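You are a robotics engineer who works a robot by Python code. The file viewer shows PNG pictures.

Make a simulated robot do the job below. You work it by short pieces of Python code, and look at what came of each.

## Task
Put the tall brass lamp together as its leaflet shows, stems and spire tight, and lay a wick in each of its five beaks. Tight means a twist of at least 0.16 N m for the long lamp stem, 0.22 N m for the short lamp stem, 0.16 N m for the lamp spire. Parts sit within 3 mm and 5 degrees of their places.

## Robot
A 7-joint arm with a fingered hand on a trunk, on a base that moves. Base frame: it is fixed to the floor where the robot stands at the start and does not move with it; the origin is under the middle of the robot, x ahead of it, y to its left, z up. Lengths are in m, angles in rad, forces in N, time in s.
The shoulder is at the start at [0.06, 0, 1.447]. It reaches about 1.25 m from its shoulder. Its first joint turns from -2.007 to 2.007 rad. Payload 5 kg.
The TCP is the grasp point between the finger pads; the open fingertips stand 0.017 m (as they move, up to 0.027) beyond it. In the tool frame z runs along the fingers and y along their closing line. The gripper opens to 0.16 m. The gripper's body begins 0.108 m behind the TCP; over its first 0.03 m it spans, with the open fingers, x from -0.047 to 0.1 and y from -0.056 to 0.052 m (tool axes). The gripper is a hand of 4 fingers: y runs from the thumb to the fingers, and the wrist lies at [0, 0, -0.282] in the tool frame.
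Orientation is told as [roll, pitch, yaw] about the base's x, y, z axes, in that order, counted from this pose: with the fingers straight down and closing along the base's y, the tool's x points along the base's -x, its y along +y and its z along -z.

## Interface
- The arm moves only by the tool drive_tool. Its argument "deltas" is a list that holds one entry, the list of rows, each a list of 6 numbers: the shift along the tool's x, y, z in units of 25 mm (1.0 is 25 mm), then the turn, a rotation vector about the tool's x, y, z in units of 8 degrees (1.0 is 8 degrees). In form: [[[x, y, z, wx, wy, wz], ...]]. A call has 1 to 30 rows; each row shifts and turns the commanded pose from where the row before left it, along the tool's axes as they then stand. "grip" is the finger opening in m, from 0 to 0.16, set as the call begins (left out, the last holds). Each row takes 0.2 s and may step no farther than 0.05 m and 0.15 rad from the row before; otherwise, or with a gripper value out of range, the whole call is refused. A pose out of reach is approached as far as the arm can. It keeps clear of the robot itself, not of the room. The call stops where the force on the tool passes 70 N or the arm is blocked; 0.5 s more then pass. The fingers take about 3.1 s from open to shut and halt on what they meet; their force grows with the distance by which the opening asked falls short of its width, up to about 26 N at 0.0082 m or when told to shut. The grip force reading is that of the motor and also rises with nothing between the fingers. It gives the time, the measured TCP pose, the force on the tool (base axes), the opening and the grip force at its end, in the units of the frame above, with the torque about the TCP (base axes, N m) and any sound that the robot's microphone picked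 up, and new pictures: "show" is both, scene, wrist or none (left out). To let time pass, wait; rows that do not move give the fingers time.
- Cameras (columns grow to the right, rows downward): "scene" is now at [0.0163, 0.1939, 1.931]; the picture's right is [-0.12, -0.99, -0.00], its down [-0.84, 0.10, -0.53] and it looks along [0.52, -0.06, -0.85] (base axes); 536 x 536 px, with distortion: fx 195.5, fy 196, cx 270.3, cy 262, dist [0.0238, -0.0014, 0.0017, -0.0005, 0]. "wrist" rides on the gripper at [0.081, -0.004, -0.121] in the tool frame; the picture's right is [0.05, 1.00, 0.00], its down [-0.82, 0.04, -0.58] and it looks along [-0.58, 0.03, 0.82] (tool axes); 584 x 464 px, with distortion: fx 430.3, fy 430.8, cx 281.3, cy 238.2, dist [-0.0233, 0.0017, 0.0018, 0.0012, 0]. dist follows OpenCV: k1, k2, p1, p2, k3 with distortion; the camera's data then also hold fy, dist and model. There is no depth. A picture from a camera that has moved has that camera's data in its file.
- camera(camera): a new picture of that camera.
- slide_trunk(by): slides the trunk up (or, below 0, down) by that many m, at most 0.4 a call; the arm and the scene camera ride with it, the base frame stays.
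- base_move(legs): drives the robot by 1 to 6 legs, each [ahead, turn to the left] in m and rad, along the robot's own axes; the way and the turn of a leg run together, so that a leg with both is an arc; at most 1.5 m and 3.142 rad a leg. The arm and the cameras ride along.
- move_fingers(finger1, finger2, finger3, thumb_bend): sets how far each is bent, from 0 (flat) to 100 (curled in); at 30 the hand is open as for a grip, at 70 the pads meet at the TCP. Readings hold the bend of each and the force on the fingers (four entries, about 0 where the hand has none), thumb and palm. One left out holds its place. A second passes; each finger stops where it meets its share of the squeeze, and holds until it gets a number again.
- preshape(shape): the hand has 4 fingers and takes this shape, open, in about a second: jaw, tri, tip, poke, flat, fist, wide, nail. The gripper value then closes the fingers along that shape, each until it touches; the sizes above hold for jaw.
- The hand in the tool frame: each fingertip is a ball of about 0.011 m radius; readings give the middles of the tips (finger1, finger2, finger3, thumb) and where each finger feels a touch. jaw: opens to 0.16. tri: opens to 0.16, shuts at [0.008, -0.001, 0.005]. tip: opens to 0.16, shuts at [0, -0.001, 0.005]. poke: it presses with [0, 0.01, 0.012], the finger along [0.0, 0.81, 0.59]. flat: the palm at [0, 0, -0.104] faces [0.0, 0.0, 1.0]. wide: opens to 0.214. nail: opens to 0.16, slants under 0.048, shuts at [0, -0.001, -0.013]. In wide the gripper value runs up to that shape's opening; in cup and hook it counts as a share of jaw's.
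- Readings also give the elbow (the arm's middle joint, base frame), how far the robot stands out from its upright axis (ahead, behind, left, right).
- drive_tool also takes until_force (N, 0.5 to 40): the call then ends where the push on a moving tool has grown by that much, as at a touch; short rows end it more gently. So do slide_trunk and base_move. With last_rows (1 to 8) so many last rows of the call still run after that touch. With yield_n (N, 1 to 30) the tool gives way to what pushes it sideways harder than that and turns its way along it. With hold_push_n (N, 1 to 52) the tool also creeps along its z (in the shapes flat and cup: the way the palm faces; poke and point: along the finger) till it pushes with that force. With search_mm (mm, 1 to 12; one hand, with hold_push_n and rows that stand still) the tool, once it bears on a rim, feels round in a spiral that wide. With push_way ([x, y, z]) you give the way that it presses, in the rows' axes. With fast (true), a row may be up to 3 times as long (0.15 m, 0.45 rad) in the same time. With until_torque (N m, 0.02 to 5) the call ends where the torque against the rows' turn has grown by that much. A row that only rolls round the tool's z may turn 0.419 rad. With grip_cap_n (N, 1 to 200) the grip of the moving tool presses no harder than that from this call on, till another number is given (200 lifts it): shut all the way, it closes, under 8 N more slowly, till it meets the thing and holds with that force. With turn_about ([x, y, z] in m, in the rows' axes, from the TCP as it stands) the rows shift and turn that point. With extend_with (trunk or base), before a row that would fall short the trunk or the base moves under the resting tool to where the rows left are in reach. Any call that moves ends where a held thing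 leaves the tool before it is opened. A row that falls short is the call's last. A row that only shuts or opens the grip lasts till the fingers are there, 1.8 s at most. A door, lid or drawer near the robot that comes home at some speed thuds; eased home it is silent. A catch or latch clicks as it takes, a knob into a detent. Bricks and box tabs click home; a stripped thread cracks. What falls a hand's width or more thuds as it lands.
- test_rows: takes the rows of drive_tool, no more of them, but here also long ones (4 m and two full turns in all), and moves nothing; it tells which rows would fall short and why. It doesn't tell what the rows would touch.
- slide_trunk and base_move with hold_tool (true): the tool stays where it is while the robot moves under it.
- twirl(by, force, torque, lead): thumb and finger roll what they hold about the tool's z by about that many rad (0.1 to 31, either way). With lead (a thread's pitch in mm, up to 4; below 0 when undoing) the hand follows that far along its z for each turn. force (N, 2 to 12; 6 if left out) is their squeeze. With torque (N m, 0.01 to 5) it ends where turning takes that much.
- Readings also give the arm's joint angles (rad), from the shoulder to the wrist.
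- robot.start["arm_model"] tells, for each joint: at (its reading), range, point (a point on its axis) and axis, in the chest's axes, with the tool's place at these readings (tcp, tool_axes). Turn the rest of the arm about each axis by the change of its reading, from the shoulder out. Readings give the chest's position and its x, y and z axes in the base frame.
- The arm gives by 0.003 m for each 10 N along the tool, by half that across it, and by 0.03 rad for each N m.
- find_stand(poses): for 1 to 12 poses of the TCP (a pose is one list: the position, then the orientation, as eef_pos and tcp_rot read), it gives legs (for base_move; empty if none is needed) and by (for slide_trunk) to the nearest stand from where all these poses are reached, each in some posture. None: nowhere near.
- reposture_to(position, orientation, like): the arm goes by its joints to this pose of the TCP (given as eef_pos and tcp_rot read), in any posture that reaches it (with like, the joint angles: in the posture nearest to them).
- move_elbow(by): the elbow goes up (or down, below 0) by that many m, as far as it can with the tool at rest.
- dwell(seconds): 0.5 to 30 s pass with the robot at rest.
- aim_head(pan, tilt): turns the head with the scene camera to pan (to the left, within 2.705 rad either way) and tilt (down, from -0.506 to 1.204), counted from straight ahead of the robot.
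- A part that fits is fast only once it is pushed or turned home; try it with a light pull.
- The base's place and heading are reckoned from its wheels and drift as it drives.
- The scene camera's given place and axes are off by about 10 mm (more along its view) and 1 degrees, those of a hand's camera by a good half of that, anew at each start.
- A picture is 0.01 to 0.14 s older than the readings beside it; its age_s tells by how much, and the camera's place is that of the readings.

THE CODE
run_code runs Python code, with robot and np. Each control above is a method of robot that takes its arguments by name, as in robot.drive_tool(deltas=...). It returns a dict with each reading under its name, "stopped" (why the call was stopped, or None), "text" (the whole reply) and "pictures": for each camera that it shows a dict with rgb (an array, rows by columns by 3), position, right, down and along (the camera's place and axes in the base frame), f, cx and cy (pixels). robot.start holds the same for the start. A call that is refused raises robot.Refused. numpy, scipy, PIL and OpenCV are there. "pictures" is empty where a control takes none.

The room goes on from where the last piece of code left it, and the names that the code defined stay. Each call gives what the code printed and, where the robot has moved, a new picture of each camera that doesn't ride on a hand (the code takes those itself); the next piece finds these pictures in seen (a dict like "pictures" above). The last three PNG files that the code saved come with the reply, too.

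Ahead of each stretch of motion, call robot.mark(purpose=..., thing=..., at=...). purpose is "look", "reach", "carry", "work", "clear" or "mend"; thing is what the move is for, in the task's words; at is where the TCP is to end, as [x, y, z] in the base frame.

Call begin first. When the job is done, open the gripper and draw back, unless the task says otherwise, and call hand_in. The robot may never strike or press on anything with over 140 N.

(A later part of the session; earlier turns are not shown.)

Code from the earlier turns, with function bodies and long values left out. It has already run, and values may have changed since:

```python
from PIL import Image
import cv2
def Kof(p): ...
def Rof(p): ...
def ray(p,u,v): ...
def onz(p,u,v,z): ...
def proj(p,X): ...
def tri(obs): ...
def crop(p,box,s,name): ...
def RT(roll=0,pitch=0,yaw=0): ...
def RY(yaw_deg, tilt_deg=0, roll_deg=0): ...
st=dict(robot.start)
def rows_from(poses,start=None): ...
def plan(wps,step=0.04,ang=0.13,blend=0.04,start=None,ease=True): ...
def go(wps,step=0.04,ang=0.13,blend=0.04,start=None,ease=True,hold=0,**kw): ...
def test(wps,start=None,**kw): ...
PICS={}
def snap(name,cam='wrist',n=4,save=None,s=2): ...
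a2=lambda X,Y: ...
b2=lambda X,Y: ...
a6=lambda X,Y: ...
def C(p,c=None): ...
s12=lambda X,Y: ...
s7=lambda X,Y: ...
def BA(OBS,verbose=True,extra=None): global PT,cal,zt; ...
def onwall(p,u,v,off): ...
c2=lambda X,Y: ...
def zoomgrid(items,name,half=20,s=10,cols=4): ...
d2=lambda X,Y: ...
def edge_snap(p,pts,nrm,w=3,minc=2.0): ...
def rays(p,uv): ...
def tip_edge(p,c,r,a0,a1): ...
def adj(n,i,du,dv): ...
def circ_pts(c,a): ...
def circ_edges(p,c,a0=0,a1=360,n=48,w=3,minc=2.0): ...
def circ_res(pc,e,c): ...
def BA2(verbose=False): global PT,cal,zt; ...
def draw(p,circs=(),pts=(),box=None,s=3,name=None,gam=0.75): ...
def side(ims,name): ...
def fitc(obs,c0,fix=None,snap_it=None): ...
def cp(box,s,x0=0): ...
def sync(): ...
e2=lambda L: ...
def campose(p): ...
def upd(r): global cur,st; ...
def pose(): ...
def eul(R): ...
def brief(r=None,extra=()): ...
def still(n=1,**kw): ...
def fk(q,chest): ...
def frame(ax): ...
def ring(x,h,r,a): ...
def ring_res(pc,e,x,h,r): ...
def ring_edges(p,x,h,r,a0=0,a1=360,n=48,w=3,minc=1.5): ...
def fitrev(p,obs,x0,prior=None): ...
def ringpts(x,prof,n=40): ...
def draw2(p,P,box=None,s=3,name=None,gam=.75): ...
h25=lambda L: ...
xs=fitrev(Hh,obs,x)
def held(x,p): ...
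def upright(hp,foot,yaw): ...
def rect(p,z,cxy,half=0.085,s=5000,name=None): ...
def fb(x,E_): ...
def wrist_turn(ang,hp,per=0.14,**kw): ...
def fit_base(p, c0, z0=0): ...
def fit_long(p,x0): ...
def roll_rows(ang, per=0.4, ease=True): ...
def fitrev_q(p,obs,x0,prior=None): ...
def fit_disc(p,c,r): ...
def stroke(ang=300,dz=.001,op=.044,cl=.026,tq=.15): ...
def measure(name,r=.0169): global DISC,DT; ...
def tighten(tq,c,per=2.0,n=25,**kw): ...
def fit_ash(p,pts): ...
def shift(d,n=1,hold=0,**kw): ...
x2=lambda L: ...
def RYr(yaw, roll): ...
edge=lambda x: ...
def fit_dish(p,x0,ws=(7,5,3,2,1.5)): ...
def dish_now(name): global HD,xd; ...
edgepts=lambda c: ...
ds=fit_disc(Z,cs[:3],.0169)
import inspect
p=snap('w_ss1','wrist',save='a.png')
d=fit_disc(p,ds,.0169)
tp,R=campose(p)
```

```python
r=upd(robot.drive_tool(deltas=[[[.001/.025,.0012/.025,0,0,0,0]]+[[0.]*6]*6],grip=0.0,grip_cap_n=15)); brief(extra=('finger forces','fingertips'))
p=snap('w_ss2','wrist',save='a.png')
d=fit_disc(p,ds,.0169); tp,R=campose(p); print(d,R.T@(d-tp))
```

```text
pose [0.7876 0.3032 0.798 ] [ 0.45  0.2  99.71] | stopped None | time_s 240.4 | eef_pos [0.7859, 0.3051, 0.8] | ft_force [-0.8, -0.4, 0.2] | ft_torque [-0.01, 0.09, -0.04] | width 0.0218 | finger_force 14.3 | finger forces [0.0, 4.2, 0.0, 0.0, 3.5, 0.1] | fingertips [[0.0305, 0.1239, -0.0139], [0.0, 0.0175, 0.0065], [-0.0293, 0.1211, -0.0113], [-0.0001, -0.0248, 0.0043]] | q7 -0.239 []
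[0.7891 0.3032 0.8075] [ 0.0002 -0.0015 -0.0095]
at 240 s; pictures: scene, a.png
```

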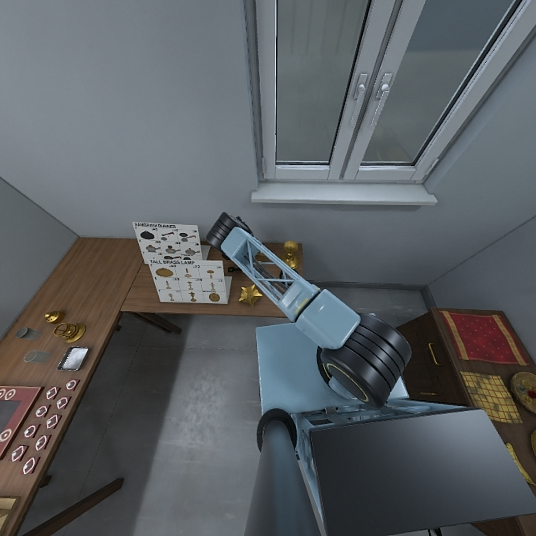

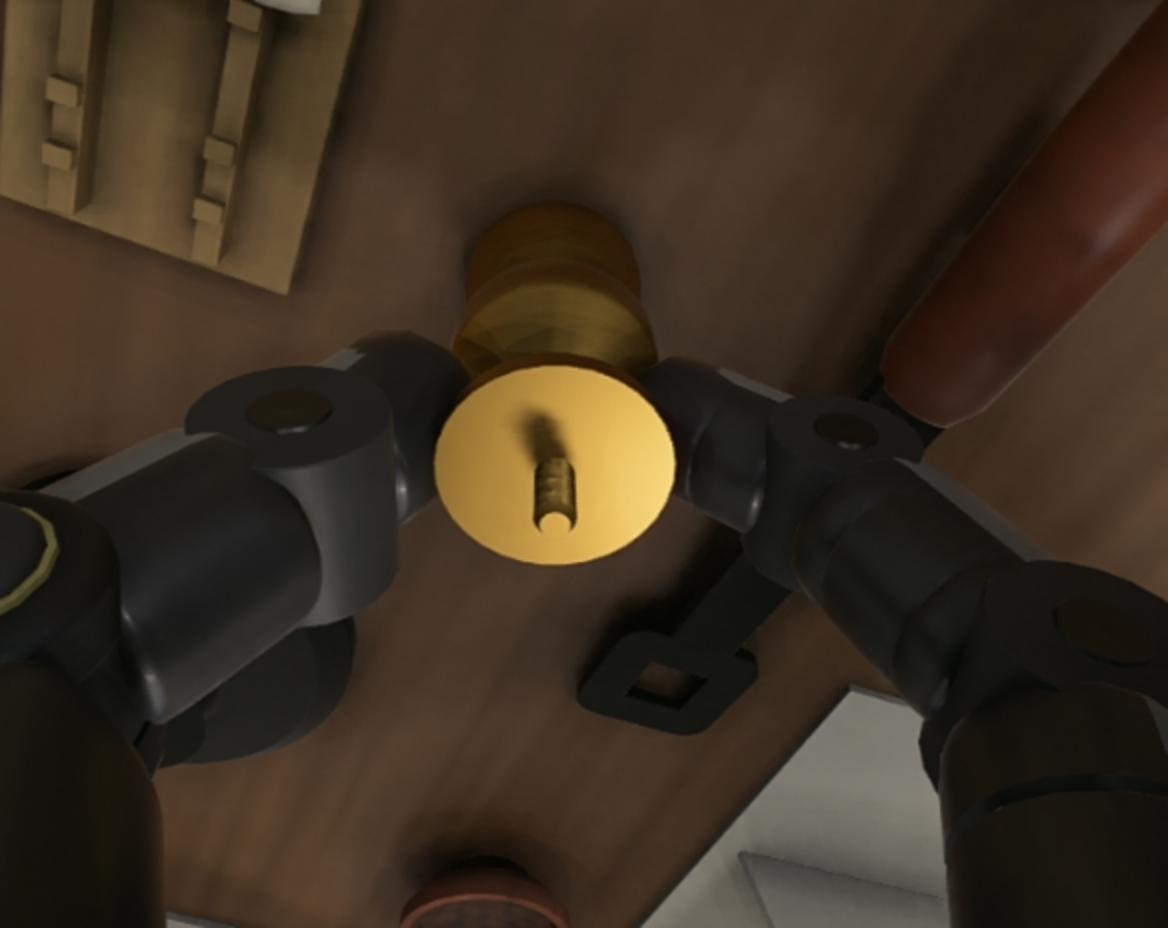

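```python
p0=PICS['w_ss2']
robot.mark(purpose='carry',thing='short lamp stem',at=[0.757,-0.003,0.975])
print(st["joints allow a turn about the tool's z of"], st['joint angles'])
r=go([([0.7885,0.303,0.83],None),([0.78,0.27,0.92],None)],step=.025,blend=.02,grip=0.0,grip_cap_n=18)
print(st['finger forces'],st['fingertips'])
p=snap('w_ss3','wrist',save='a.png')
tp,R=campose(p); d=fit_disc(p,tp+R@[0.0002,-0.0015,-0.0095],.0169); print(d,R.T@(d-tp))
```

```text
[3.316, -2.967] [-0.672, 1.559, -0.525, 1.08, -2.272, -0.717, -0.239]
pose [0.7797 0.269  0.9216] [ 0.15  0.01 99.92] | stopped None | time_s 242.5 | eef_pos [0.78, 0.2699, 0.9209] | ft_force [1.1, 0.5, -2.4] | ft_torque [-0.04, 0.01, 0.05] | width 0.0201 | finger_force 18.1 | q7 -0.34 []
[0.0, 15.2, 0.0, 0.1, 14.7, 0.1] [[0.0303, 0.0955, 0.0043], [0.0, 0.0175, 0.0065], [-0.0306, 0.0951, 0.0041], [0.0003, -0.0215, 0.0031]]
[0.7795 0.2675 0.9324] [ 0.0014  0.0005 -0.0108]
at 242 s; pictures: scene, a.png
```

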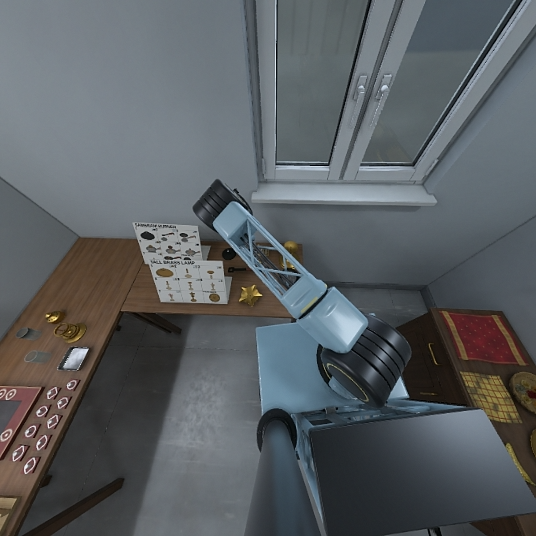

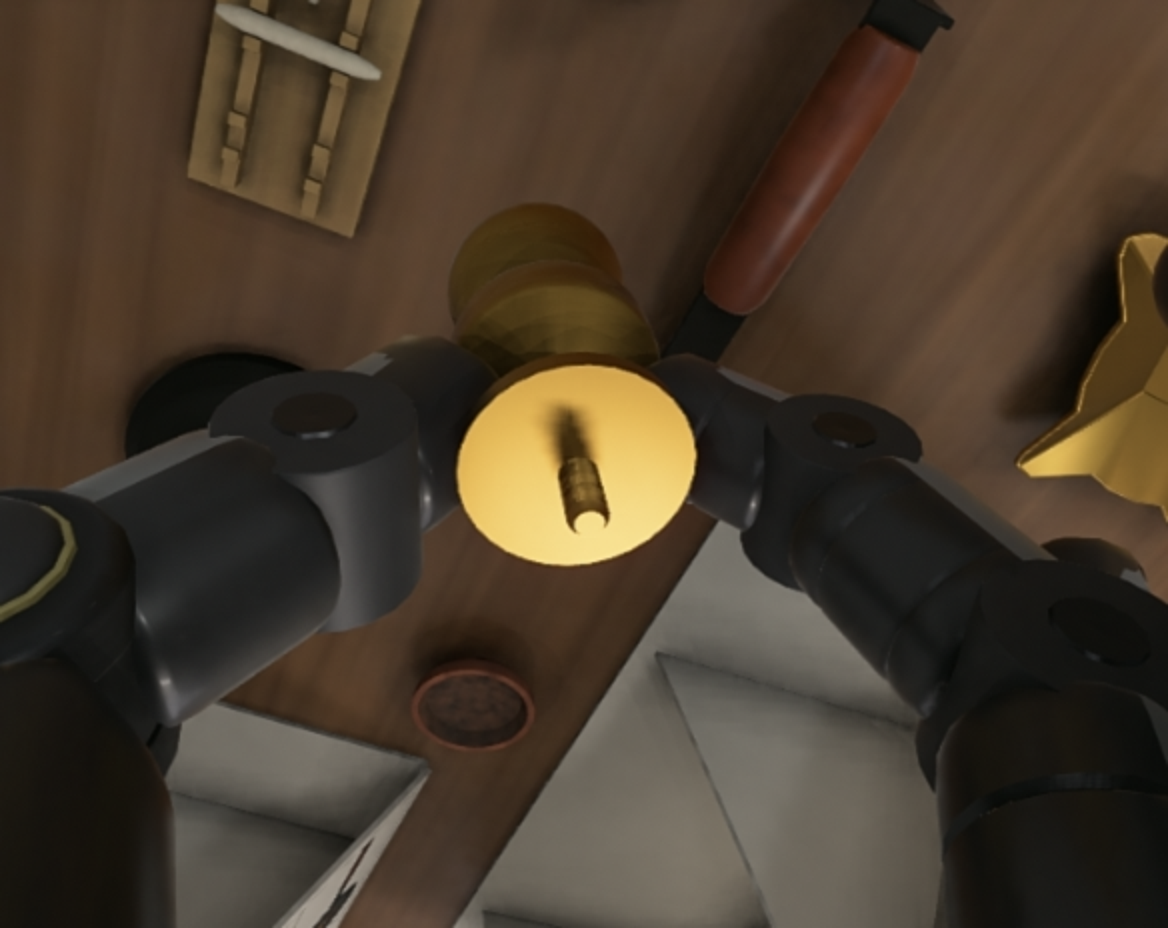

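```python
def arc_dir(p):  # base azimuth of the tool's +x (camera side)
    R=campose(p)[1]; return np.degrees(np.arctan2(R[1,0],R[0,0]))
def fit_ss(p,x,ws=(8,5,3,2,1.5),prior=None):
    az=arc_dir(p); x=np.array(x,float)
    for w in ws:
        obs=[(0.069,.0169,ring_edges(p,x,0.069,.0169,n=72,w=w)),(0,RF,ring_edges(p,x,0,RF,az-65,az+65,n=30,w=w,minc=1.))]
        x=fitrev_q(p,obs,x,prior) if w<3 else fitrev(p,obs,x,prior)
    return x,obs
RF=.0172
p0=PICS['w_ss2']
x0,o=fit_ss(p0,[0.7891,0.3032,0.7385,0,0],ws=(4,3,2,1.5)); print(x0,held(x0,p0))
pa=PICS['w_ss1']
xa,o=fit_ss(pa,[0.7899,0.3024,0.7395,0,0],ws=(4,3,2,1.5)); print(xa,held(xa,pa))
p=PICS['w_ss3']; tp,R=campose(p); a=R@np.array([0,.104,-1]); a/=np.linalg.norm(a)
x1,o=fit_ss(p,np.r_[d-.069*a,a[0]/a[2],a[1]/a[2]]); print(x1,held(x1,p))
prof=[(0,RF),(.069,.0169),(.082,.003)]
side([draw2(p0,ringpts(x0,prof),(200,80,380,300),4),draw2(p,ringpts(x1,prof),(200,80,380,300),4)],'a.png')
```

```text
fit [ 0.7897  0.3029  0.7386 -0.0075  0.0032] tilt deg [-0.43  0.18] res 0.08 sd [0.0001 0.0001 0.0001 0.0016 0.0011]
fit [ 0.7897  0.3029  0.7386 -0.0081  0.0031] tilt deg [-0.46  0.18] res 0.08 sd [0.0001 0.0001 0.0001 0.0016 0.0011]
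[ 0.7897  0.303   0.7386 -0.0086  0.003 ] (array([ 0.0004, -0.0026,  0.0593]), array([-0.0009,  0.0158, -0.9999]))
fit [ 0.79    0.3021  0.7396 -0.0011  0.0039] tilt deg [-0.06  0.22] res 0.09 sd [0.0001 0.0001 0.0001 0.0017 0.0011]
fit [ 0.79    0.3021  0.7396 -0.0011  0.0038] tilt deg [-0.06  0.22] res 0.08 sd [0.0001 0.0001 0.0001 0.0016 0.0011]
[ 0.79    0.3021  0.7396 -0.0016  0.0034] (array([ 0.0005, -0.0003,  0.0595]), array([-0.0012,  0.0097, -1.    ]))
fit [ 0.7855  0.2704  0.8626 -0.1084 -0.0309] tilt deg [-6.21 -1.77] res 0.07 sd [0.0001 0.0001 0.0001 0.0013 0.0009]
fit [ 0.7855  0.2704  0.8626 -0.1082 -0.0308] tilt deg [-6.2  -1.77] res 0.08 sd [0.0001 0.0001 0.0001 0.0013 0.001 ]
fit [ 0.7855  0.2704  0.8626 -0.1082 -0.0308] tilt deg [-6.2  -1.77] res 0.08 sd [0.0001 0.0001 0.0001 0.0013 0.001 ]
[ 0.7856  0.2704  0.8626 -0.1085 -0.031 ] (array([-0.0003, -0.0061,  0.059 ]), array([ 0.012 ,  0.114 , -0.9934]))
at 242 s; pictures: a.png
```

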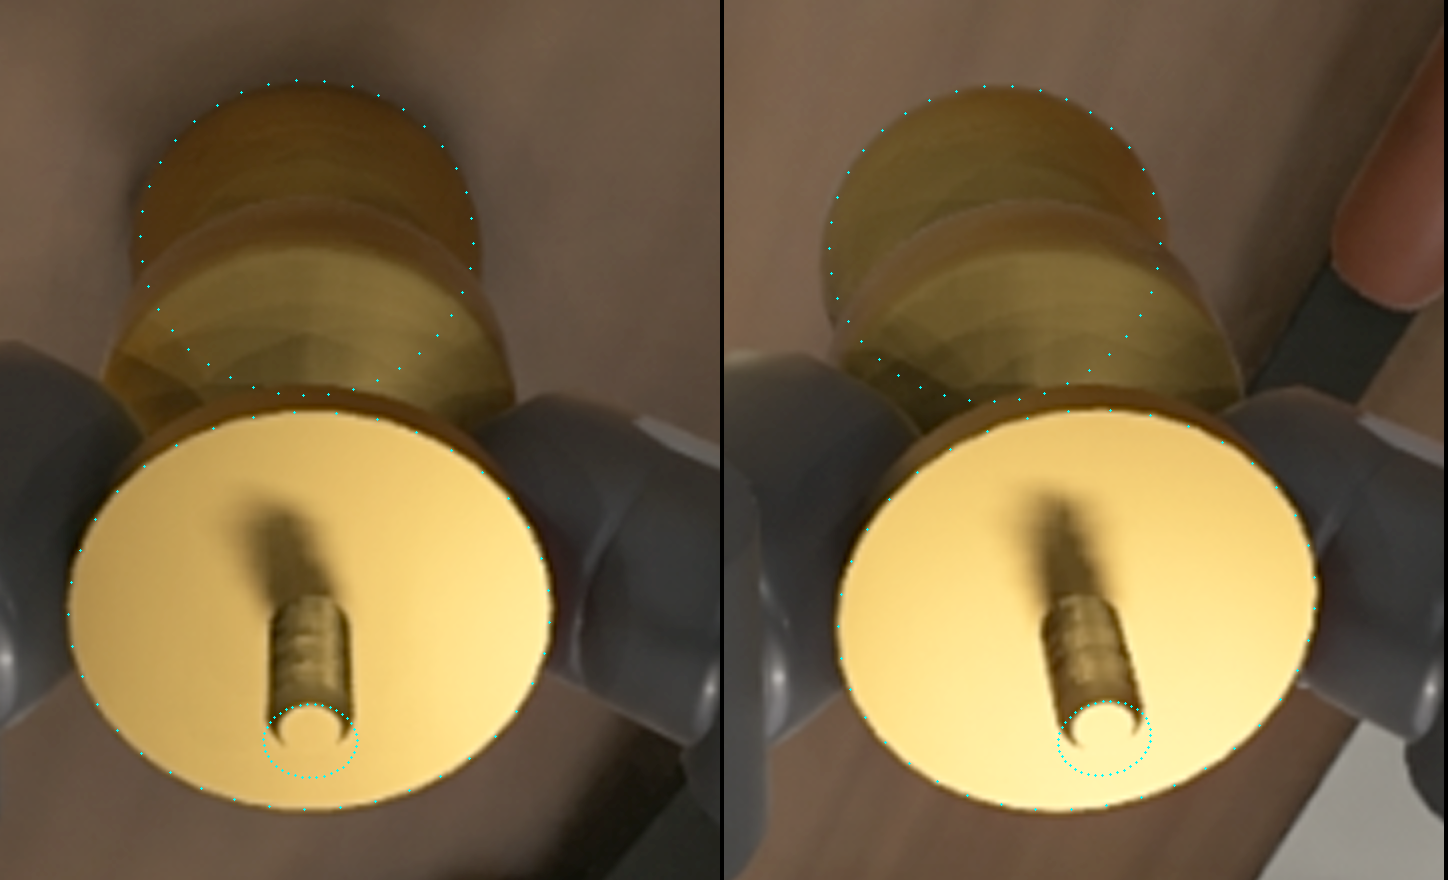

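```python
hp=held(x1,PICS['w_ss3']); print(hp)
LAMP=np.array([0.7572,-0.003])
w1=upright(hp,[0.76,0.13,0.935],160); w2=upright(hp,[LAMP[0],LAMP[1],0.922],225)
w1b=upright(hp,[LAMP[0],0.02,0.937],218)
rows=rows_from(plan([w1,w1b,w2],step=.035,ang=.14))
print(len(rows)); print(robot.test_rows(deltas=[rows])['text'][:400])
r=go([w1,w1b,w2],step=.035,ang=.14,hold=1)
p=snap('w_ss4','wrist',save='a.png')
tp,R=campose(p); a=R@hp[1]
x2_,o=fit_ss(p,np.r_[tp+R@hp[0],a[0]/a[2],a[1]/a[2]],ws=(3,2,1.5)); print(x2_,held(x2_,p))
xd=fit_dish(p,[LAMP[0],LAMP[1],.9055,0,0])
draw2(p,np.vstack([ringpts(x2_,prof),ringpts(xd,[(0,.0457)],90)]),None,2,'a.png')
```

```text
(array([-0.0003, -0.0061,  0.059 ]), array([ 0.012 ,  0.114 , -0.9934]))
18
every row is in reach
fingertips at the last pose, as now bent (base frame): [[0.845, -0.049, 0.988], [0.77, -0.016, 0.977], [0.802, -0.091, 0.987], [0.742, 0.012, 0.975]]
pose [ 0.7569 -0.0039  0.9814] [   6.76    0.78 -135.  ] | stopped None | time_s 246.6 | eef_pos [0.7573, -0.0015, 0.9817] | ft_force [-0.5, -0.1, -2.8] | ft_torque [0.03, 0.03, 0.0] | width 0.0197 | finger_force 18.2 | q7 -2.77 []
fit [ 0.7575 -0.0034  0.9217  0.0005 -0.0054] tilt deg [ 0.03 -0.31] res 0.09 sd [0.0001 0.0001 0.0001 0.0011 0.0012]
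[ 0.7575 -0.0034  0.9217  0.0008 -0.0057] (array([-0.0001, -0.0069,  0.0593]), array([ 0.0102,  0.1223, -0.9924]))
dish [ 0.7554 -0.0035  0.9066 -0.1575 -0.0242] in tool (array([-0.0019, -0.0101,  0.0741]), array([-0.1134,  0.0241, -0.9933]))
at 247 s; pictures: scene, a.png
```

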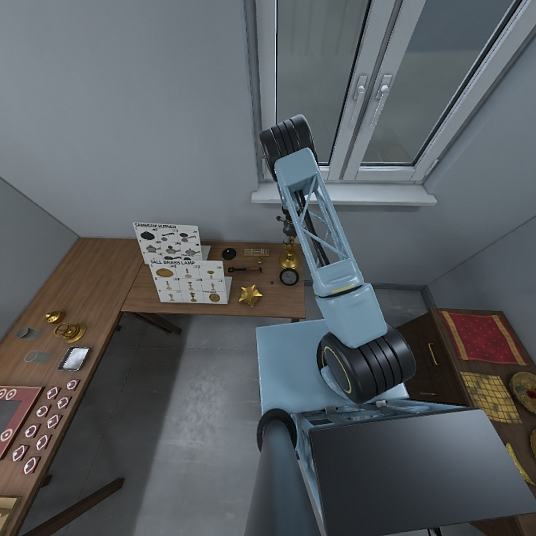

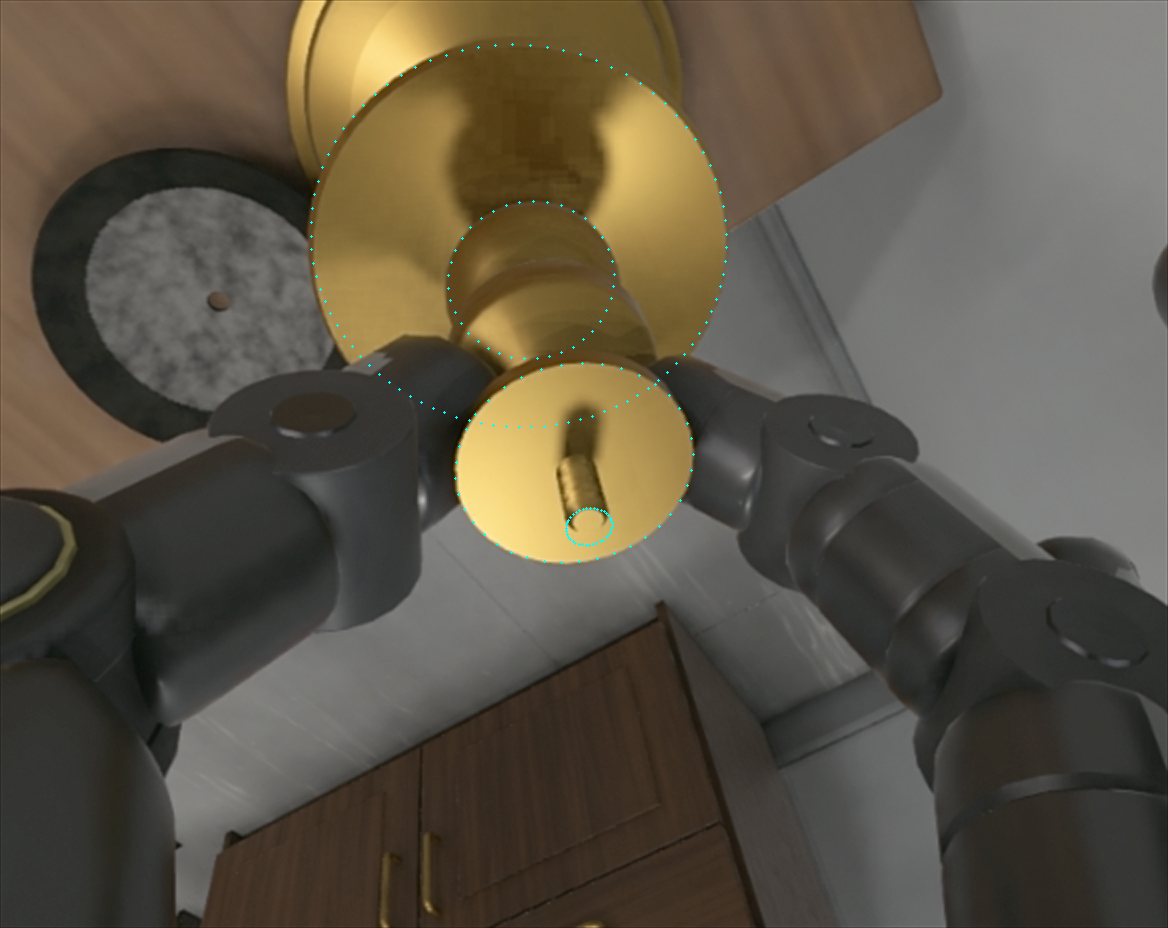

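```python
def fit_dish_level(p,c,ws=(4,3,2,1.5),a0=0,a1=360,r=.0457,zfix=None):
    x=np.r_[c[:3],0,0]
    for w in ws:
        e=ring_edges(p,x,0,r,a0,a1,n=120,w=w)
        x=fitrev_q(p,[(0,r,e)],x,prior=lambda x:np.r_[x[3:]/.001,[] if zfix is None else (x[2]-zfix)/.0001])
    res=ring_res(C(p),np.array(e,float),x,0,r); print('dish',x,'res',np.median(np.abs(res)).round(2),len(e)); return x,e,res
az=arc_dir(p)
xd,e,res=fit_dish_level(p,[LAMP[0],LAMP[1],.9055],a0=az-115,a1=az+115)
print(np.round(res,1))
t=draw2(p,ringpts(xd,[(0,.0457),(-.0095,.021)],90),(130,0,400,240),5)
for q in e: cv2.circle(t,(int((q[0]-130+.5)*5),int((q[1]+.5)*5)),1,(255,0,0),-1)
Image.fromarray(t).save('a.png')
print(fit_base(p,LAMP,-.002))
```

```text
dish [ 0.7564 -0.0036  0.9088 -0.      0.    ] res 0.21 84
[ 0.6  0.5  0.7  0.7  0.8  0.3  0.   0.4  0.2 -0.1 -0.1 -0.   0.  -0.3 -0.6 -0.7 -0.8 -1.  -1.  -1.1  0.2  0.3 -0.   0.  -0.1 -0.1 -0.  -0.   0.2
  0.7  0.2 -0.2 -0.2 -0.1  0.  -0.2  0.1  0.   0.2 -0.2  0.1  0.   0.  -0.3 -0.2 -0.1 -0.2 -0.2 -0.2 -0.1 -0.  -0.2 -0.1  0.   0.1  0.   0.2  0.2
  0.3  0.2  0.3  0.5  0.4  0.5  0.5  0.7  0.7  0.8  0.8  1.   1.1  0.9 -1.3 -1.1 -0.8 -0.8 -0.7 -0.5 -0.4 -0.3 -0.3 -0.2  0.1 -0.1]
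[ 0.7567 -0.0023 -0.0027]
at 247 s; pictures: a.png
```

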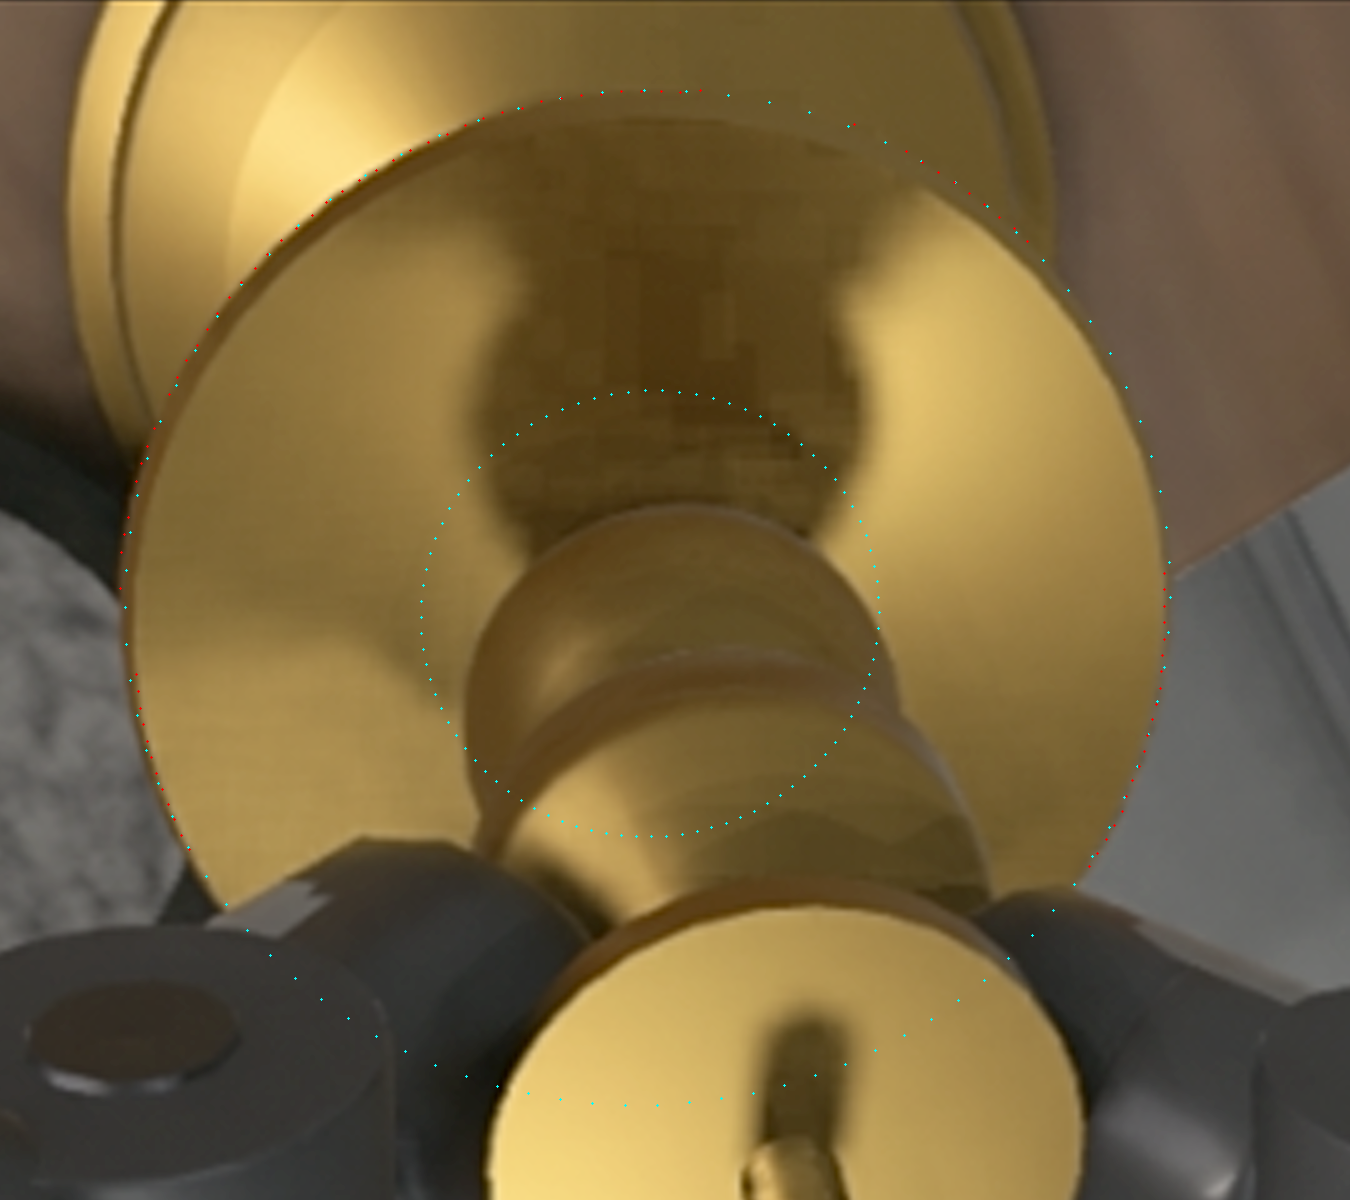

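```python
pts=np.array([(660,118),(400,178),(300,248),(220,340),(160,460),(135,600),(150,750),(220,900),(900,178),(1000,255),(1090,360),(1150,490),(1166,620),(1140,770),(1080,880)])/5-.5+[130,0]
x=fitrev(p,[(0,.0457,pts)],[LAMP[0],LAMP[1],.9055,0,0],prior=lambda x:x[3:]/.001)
xd,e,res=fit_dish_level(p,x,ws=(1.5,1.2,1.2),a0=az-115,a1=az+115)
print(np.round(res,1))
xd2,e,res=fit_dish_level(p,x,ws=(1.5,1.2,1.2),a0=az-115,a1=az+115,zfix=.9055)
t=draw2(p,ringpts(xd,[(0,.0457),(-.003,.0457)],90),(130,0,400,240),5,'a.png')
print('foot',x2_)
```

```text
fit [ 0.7551 -0.0051  0.9073 -0.      0.    ] tilt deg [-0.  0.] res 0.25 sd [0.0001 0.0001 0.0004 0.0005 0.0005]
dish [ 0.7552 -0.0053  0.9073  0.     -0.    ] res 0.08 118
[-0.2 -0.2 -0.1  0.1  0.2  0.3 -0.1 -0.2  0.3  0.1 -0.  -0.   0.2  0.3  0.1 -0.1 -0.  -0.1 -0.1 -0.   0.  -0.4 -0.2 -0.1 -0.  -0.1 -0.1  0.1 -0.
 -0.1 -0.1  0.1  0.1 -0.1  0.   0.1  0.1 -0.  -0.   0.2  0.1  0.   0.   0.1  0.  -0.   0.  -0.   0.3  0.4  0.4  0.  -0.1 -0.1 -0.2 -0.4 -0.3  0.2
  0.   0.  -0.   0.3  0.2  0.1 -0.3  0.1  0.3 -0.2 -0.  -0.1 -0.1 -0.1 -0.  -0.  -0.  -0.1 -0.   0.1 -0.1 -0.   0.   0.  -0.1 -0.   0.1 -0.1 -0.1
  0.  -0.  -0.1  0.   0.   0.1 -0.1 -0.  -0.   0.1 -0.1 -0.1  0.1  0.1 -0.1 -0.1 -0.  -0.  -0.  -0.   0.1  0.   0.   0.1  0.1  0.   0.  -0.   0.1
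 -0.1  0.4]
dish [ 0.7552 -0.0053  0.9073  0.     -0.    ] res 0.08 118
foot [ 0.7575 -0.0034  0.9217  0.0008 -0.0057]
at 247 s; pictures: a.png
```

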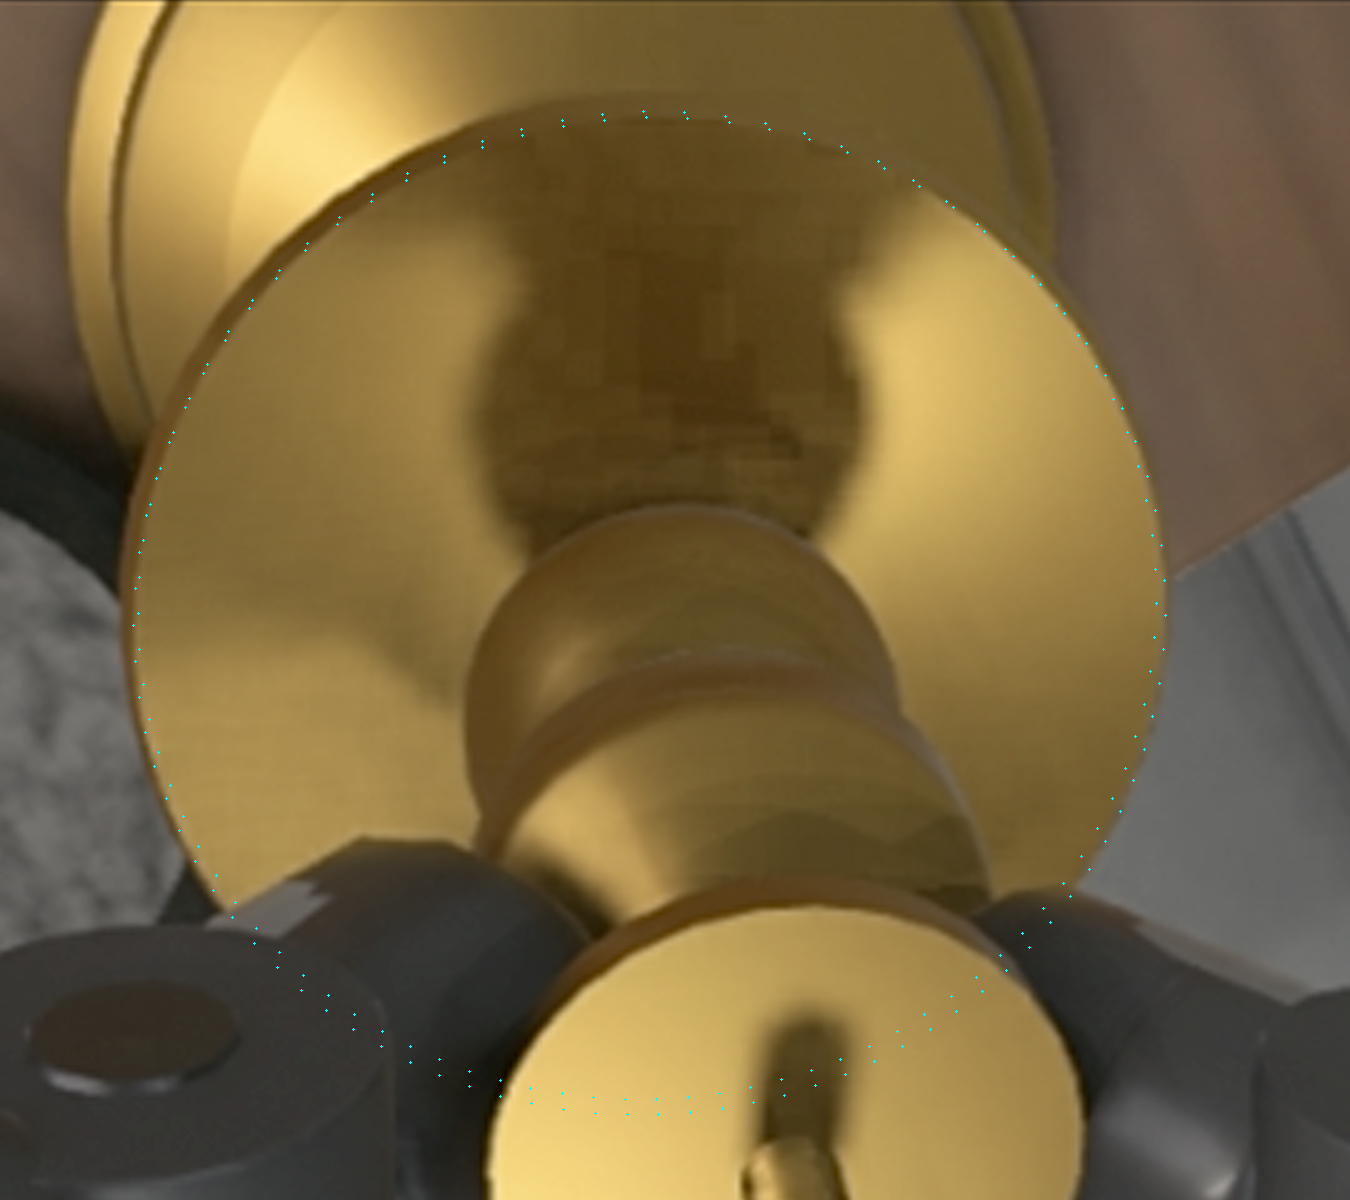

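```python
hp=held(x2_,PICS['w_ss4'])
w=upright(hp,[0.7572,-0.0029,0.911],225); w2=upright(hp,[0.7572,-0.0029,0.897],225)
rows=rows_from(plan([w],step=.005,ease=False))+rows_from(plan([w2],step=.002,ease=False,start=w),w)
r=upd(robot.drive_tool(deltas=[rows],until_force=4)); brief()
def look_ss(name):
    global hp,xs
    p=snap(name); tp,R=campose(p); a=R@hp[1]
    import io,contextlib
    with contextlib.redirect_stdout(io.StringIO()):
        xs,o=fit_ss(p,np.r_[tp+R@hp[0],a[0]/a[2],a[1]/a[2]],ws=(4,3,2,1.5))
    print('stem foot',xs[:3],'tilt',np.degrees(xs[3:]).round(2),held(xs,p)); return p
p=look_ss('w_ss5'); draw2(p,ringpts(xs,prof),None,2,'a.png'); print(fit_base(p,LAMP,-.002))
```

```text
pose [ 0.7574 -0.0019  0.9679] [   6.64    0.83 -135.08] | stopped stopped in row 8: the force on the tool changed by as much as was asked; the commanded pose now lies on the row's line, as far along as the tool got | time_s 248.6 | eef_pos [0.7569, -0.0008, 0.9678] | ft_force [-0.5, -1.1, -1.3] | ft_torque [0.05, 0.0, -0.03] | width 0.02 | finger_force 17.9 | q7 -2.77 []
stem foot [ 0.7576 -0.0014  0.9082] tilt [ 0.13 -0.13] (array([-0.0004, -0.0071,  0.0593]), array([ 0.0145,  0.1188, -0.9928]))
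[ 0.7565 -0.0017 -0.0016]
at 249 s; pictures: scene, a.png
```

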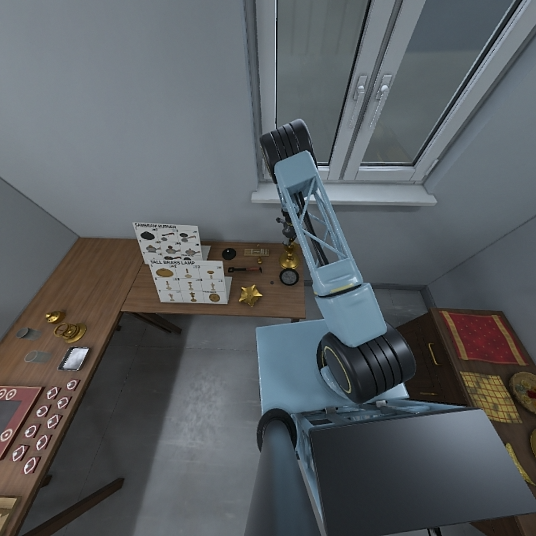

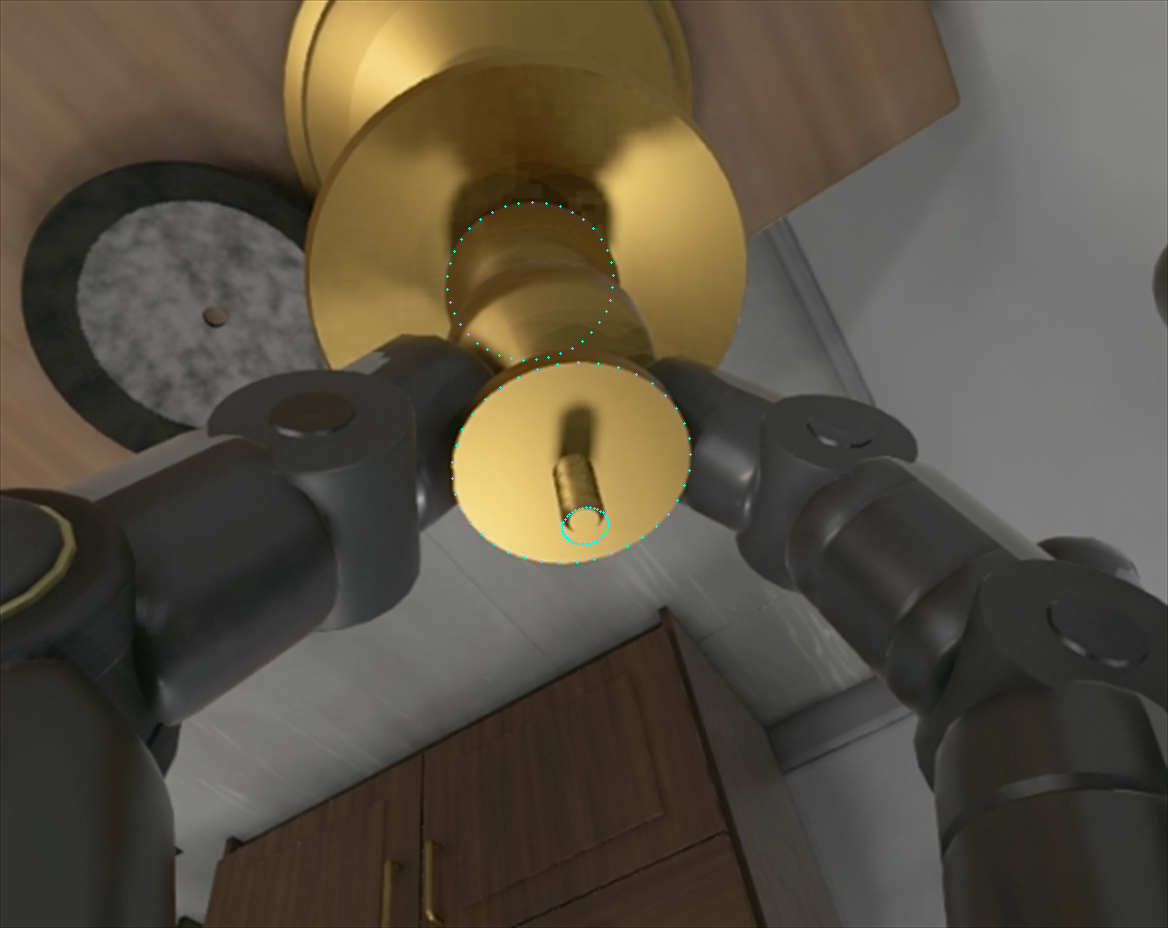

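```python
print(list(PICS.keys()))
for k in list(PICS.keys())[-14:]:
    print(k,PICS[k].get('tcp',[None])[0])
```

```text
['S0', 'A', 'B', 'C', 'D', 'E', 'S1', 'F', 'G', 'S2', 'H', 'I', 'J', 'K', 'L', 'L2', 'M', 'N', 'O', 'P0', 'P1', 'Q', 'Q2', 'Q3', 'R', 'T', 'U', 'V', 'W', 'X', 'Y', 'Y2', 'S3', 'Z', 'w_ss0', 's_ss0', 'w_ss1', 'w_ss2', 'w_ss3', 'w_ss4', 'w_ss5']
V [0.4706 0.0909 0.7603]
W [ 0.7618 -0.0089  0.9014]
X [ 0.3725 -0.0138  0.75  ]
Y [0.4863 0.0451 0.8102]
Y2 [0.4644 0.0901 0.7802]
S3 [0.5679 0.0605 0.9144]
Z [0.7883 0.3016 0.865 ]
w_ss0 [0.7883 0.3016 0.865 ]
s_ss0 [0.7883 0.3016 0.865 ]
w_ss1 [0.7902 0.3028 0.7991]
w_ss2 [0.7876 0.3032 0.798 ]
w_ss3 [0.7797 0.269  0.9216]
w_ss4 [ 0.7569 -0.0039  0.9814]
w_ss5 [ 0.7574 -0.0019  0.9679]
at 249 s; pictures: none, as the robot has not moved
```

```python
pw=PICS['W']; print(eul(campose(pw)[1]))
crop(pw,(0,0,584,464),2,'a.png')
t=draw(PICS['w_ss5'],box=(135,10,395,210),s=5,gam=.9,name='b.png')
```

```text
[ 1.1325  1.0638 36.0566]
at 249 s; pictures: a.png, b.png
```

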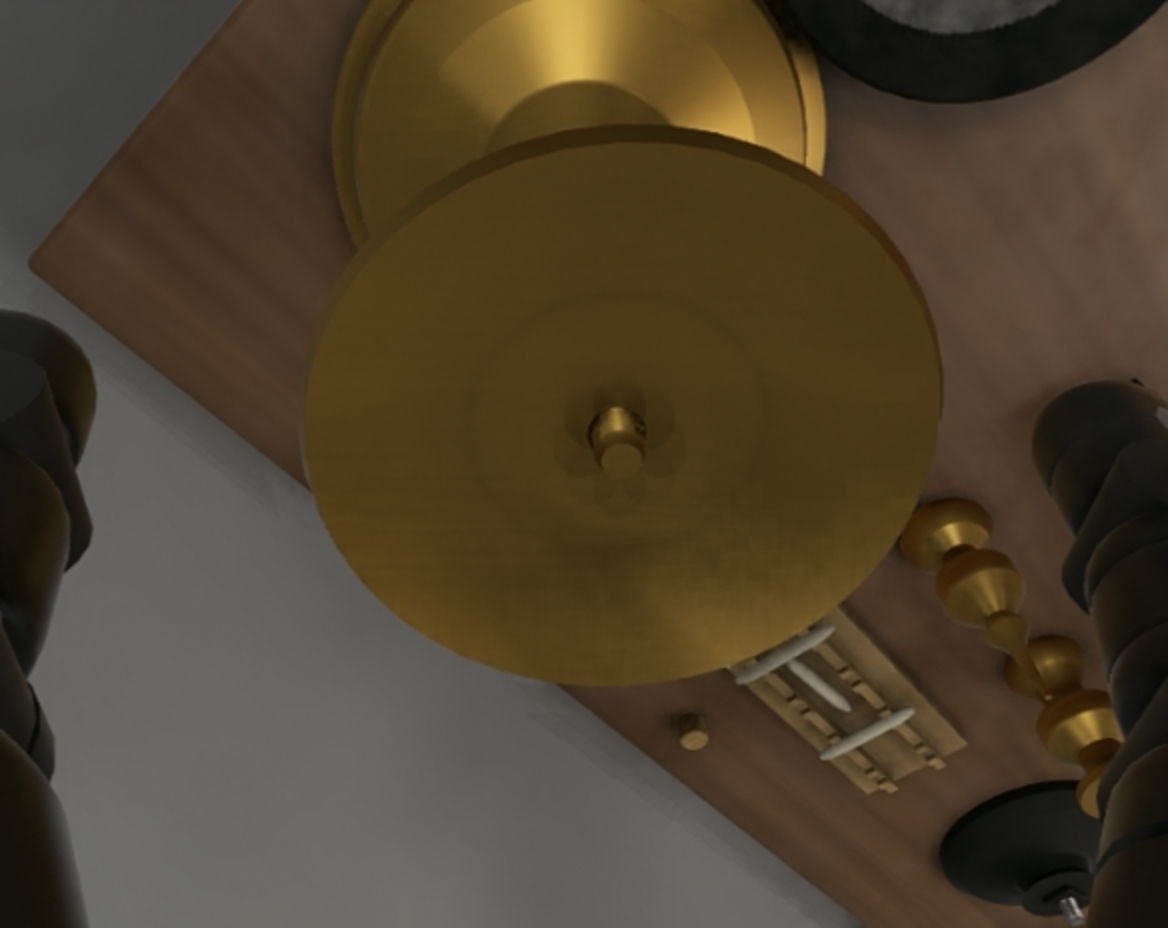

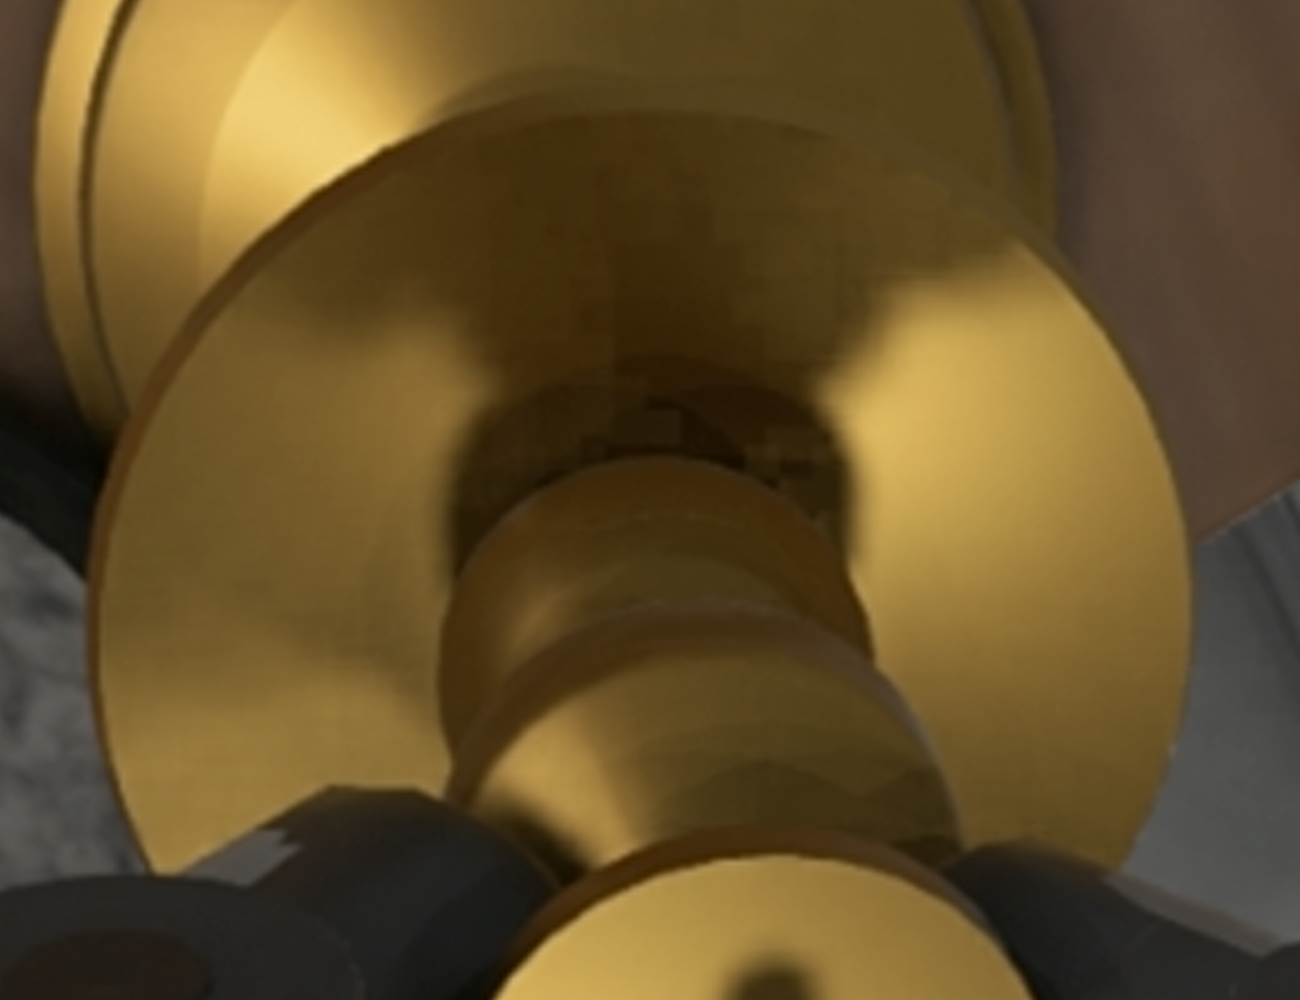

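```python
pw=PICS['W']; azw=arc_dir(pw)
pts=np.array([(640,141),(520,160),(420,215),(345,295),(306,430),(330,545),(420,630),(600,686),(760,655),(880,570),(936,430),(925,310),(860,215),(760,160)])/2-.25
x=fitrev(pw,[(0,.0457,pts)],[LAMP[0],LAMP[1],.9055,0,0])
for w in (1.5,1.2):
    e=ring_edges(pw,x,0,.0457,n=150,w=w); x=fitrev(pw,[(0,.0457,e)],x)
xW=x
# stud top centre and hole
for z in (.9055,.9065,.908): print(z,onz(C(pw),np.array([622,460])/2-.25,z))
for z in (.896,): print('hole',z,onz(C(pw),np.array([618,432])/2-.25,z))
print('base',fit_base(pw,LAMP,-.002))
p=PICS['w_ss5']; az=arc_dir(p)
pts=np.array([(660,108),(520,125),(400,160),(300,230),(200,330),(130,460),(101,620),(115,770),(145,860),(800,128),(1020,245),(1120,360),(1175,490),(1192,620),(1172,750),(1130,860)])/5-.4+[135,10]
x=fitrev(p,[(0,.0457,pts)],[LAMP[0],LAMP[1],.9055,0,0],prior=lambda x:x[3:]/.001)
xd,e,res=fit_dish_level(p,x,ws=(1.5,1.2,1.2),a0=az-105,a1=az+105)
print('foot',xs)
side([draw2(pw,ringpts(xW,[(0,.0457),(-.0095,.021),(0.001,.003)],60),(140,50,480,360),2.5),draw2(p,ringpts(xd,[(0,.0457),(-.0095,.021)],60),(135,10,395,210),3)],'a.png')
```

```text
fit [ 0.7575 -0.0013  0.9074 -0.004   0.0011] tilt deg [-0.23  0.06] res 0.3 sd [0.0001 0.0001 0.0003 0.0087 0.0076]
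fit [ 0.7577 -0.0015  0.9077  0.0035  0.0088] tilt deg [0.2  0.51] res 0.14 sd [0.0001 0.     0.0001 0.0021 0.0022]
fit [ 0.7578 -0.0015  0.9075  0.0025  0.0074] tilt deg [0.14 0.42] res 0.12 sd [0.0001 0.     0.0001 0.0019 0.0021]
Traceback (most recent call last):
  File "code95", line 8, in <module>
    for z in (.9055,.9065,.908): print(z,onz(C(pw),np.array([622,460])/2-.25,z))
                                         ~~~^^^^^^^^^^^^^^^^^^^^^^^^^^^^^^^^^^^
TypeError: onz() missing 1 required positional argument: 'z'
at 249 s; pictures: none, as the robot has not moved
```

```python
for z in (.9065,.908,.9095): print(z,onz(C(pw),*(np.array([622,460])/2-.25),z))
for z in (.898,): print('hole',z,onz(C(pw),*(np.array([618,432])/2-.25),z))
print('base',fit_base(pw,LAMP,-.002))
p=PICS['w_ss5']; az=arc_dir(p)
pts=np.array([(660,108),(520,125),(400,160),(300,230),(200,330),(130,460),(101,620),(115,770),(145,860),(800,128),(1020,245),(1120,360),(1175,490),(1192,620),(1172,750),(1130,860)])/5-.4+[135,10]
x=fitrev(p,[(0,.0457,pts)],[LAMP[0],LAMP[1],.9055,0,0],prior=lambda x:x[3:]/.001)
xd,e,res=fit_dish_level(p,x,ws=(1.5,1.2,1.2),a0=az-105,a1=az+105)
print('foot',xs)
side([draw2(pw,ringpts(xW,[(0,.0457),(-.0095,.021),(0.001,.003)],60),(140,50,480,360),2.5),draw2(p,ringpts(xd,[(0,.0457),(-.0095,.021)],60),(135,10,395,210),3)],'a.png')
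```

```text
0.9065 [ 0.7571 -0.0021  0.9065]
0.908 [ 0.7565 -0.0028  0.908 ]
0.9095 [ 0.7558 -0.0035  0.9095]
hole 0.898 [ 0.7574 -0.0018  0.898 ]
base [ 0.7571 -0.0037 -0.0023]
fit [ 0.7555 -0.0042  0.9079 -0.      0.    ] tilt deg [-0.  0.] res 0.18 sd [0.0001 0.0001 0.0004 0.0005 0.0005]
dish [ 0.7555 -0.0045  0.9073  0.     -0.0001] res 0.1 112
foot [ 0.7576 -0.0014  0.9082  0.0023 -0.0022]
at 249 s; pictures: a.png
```

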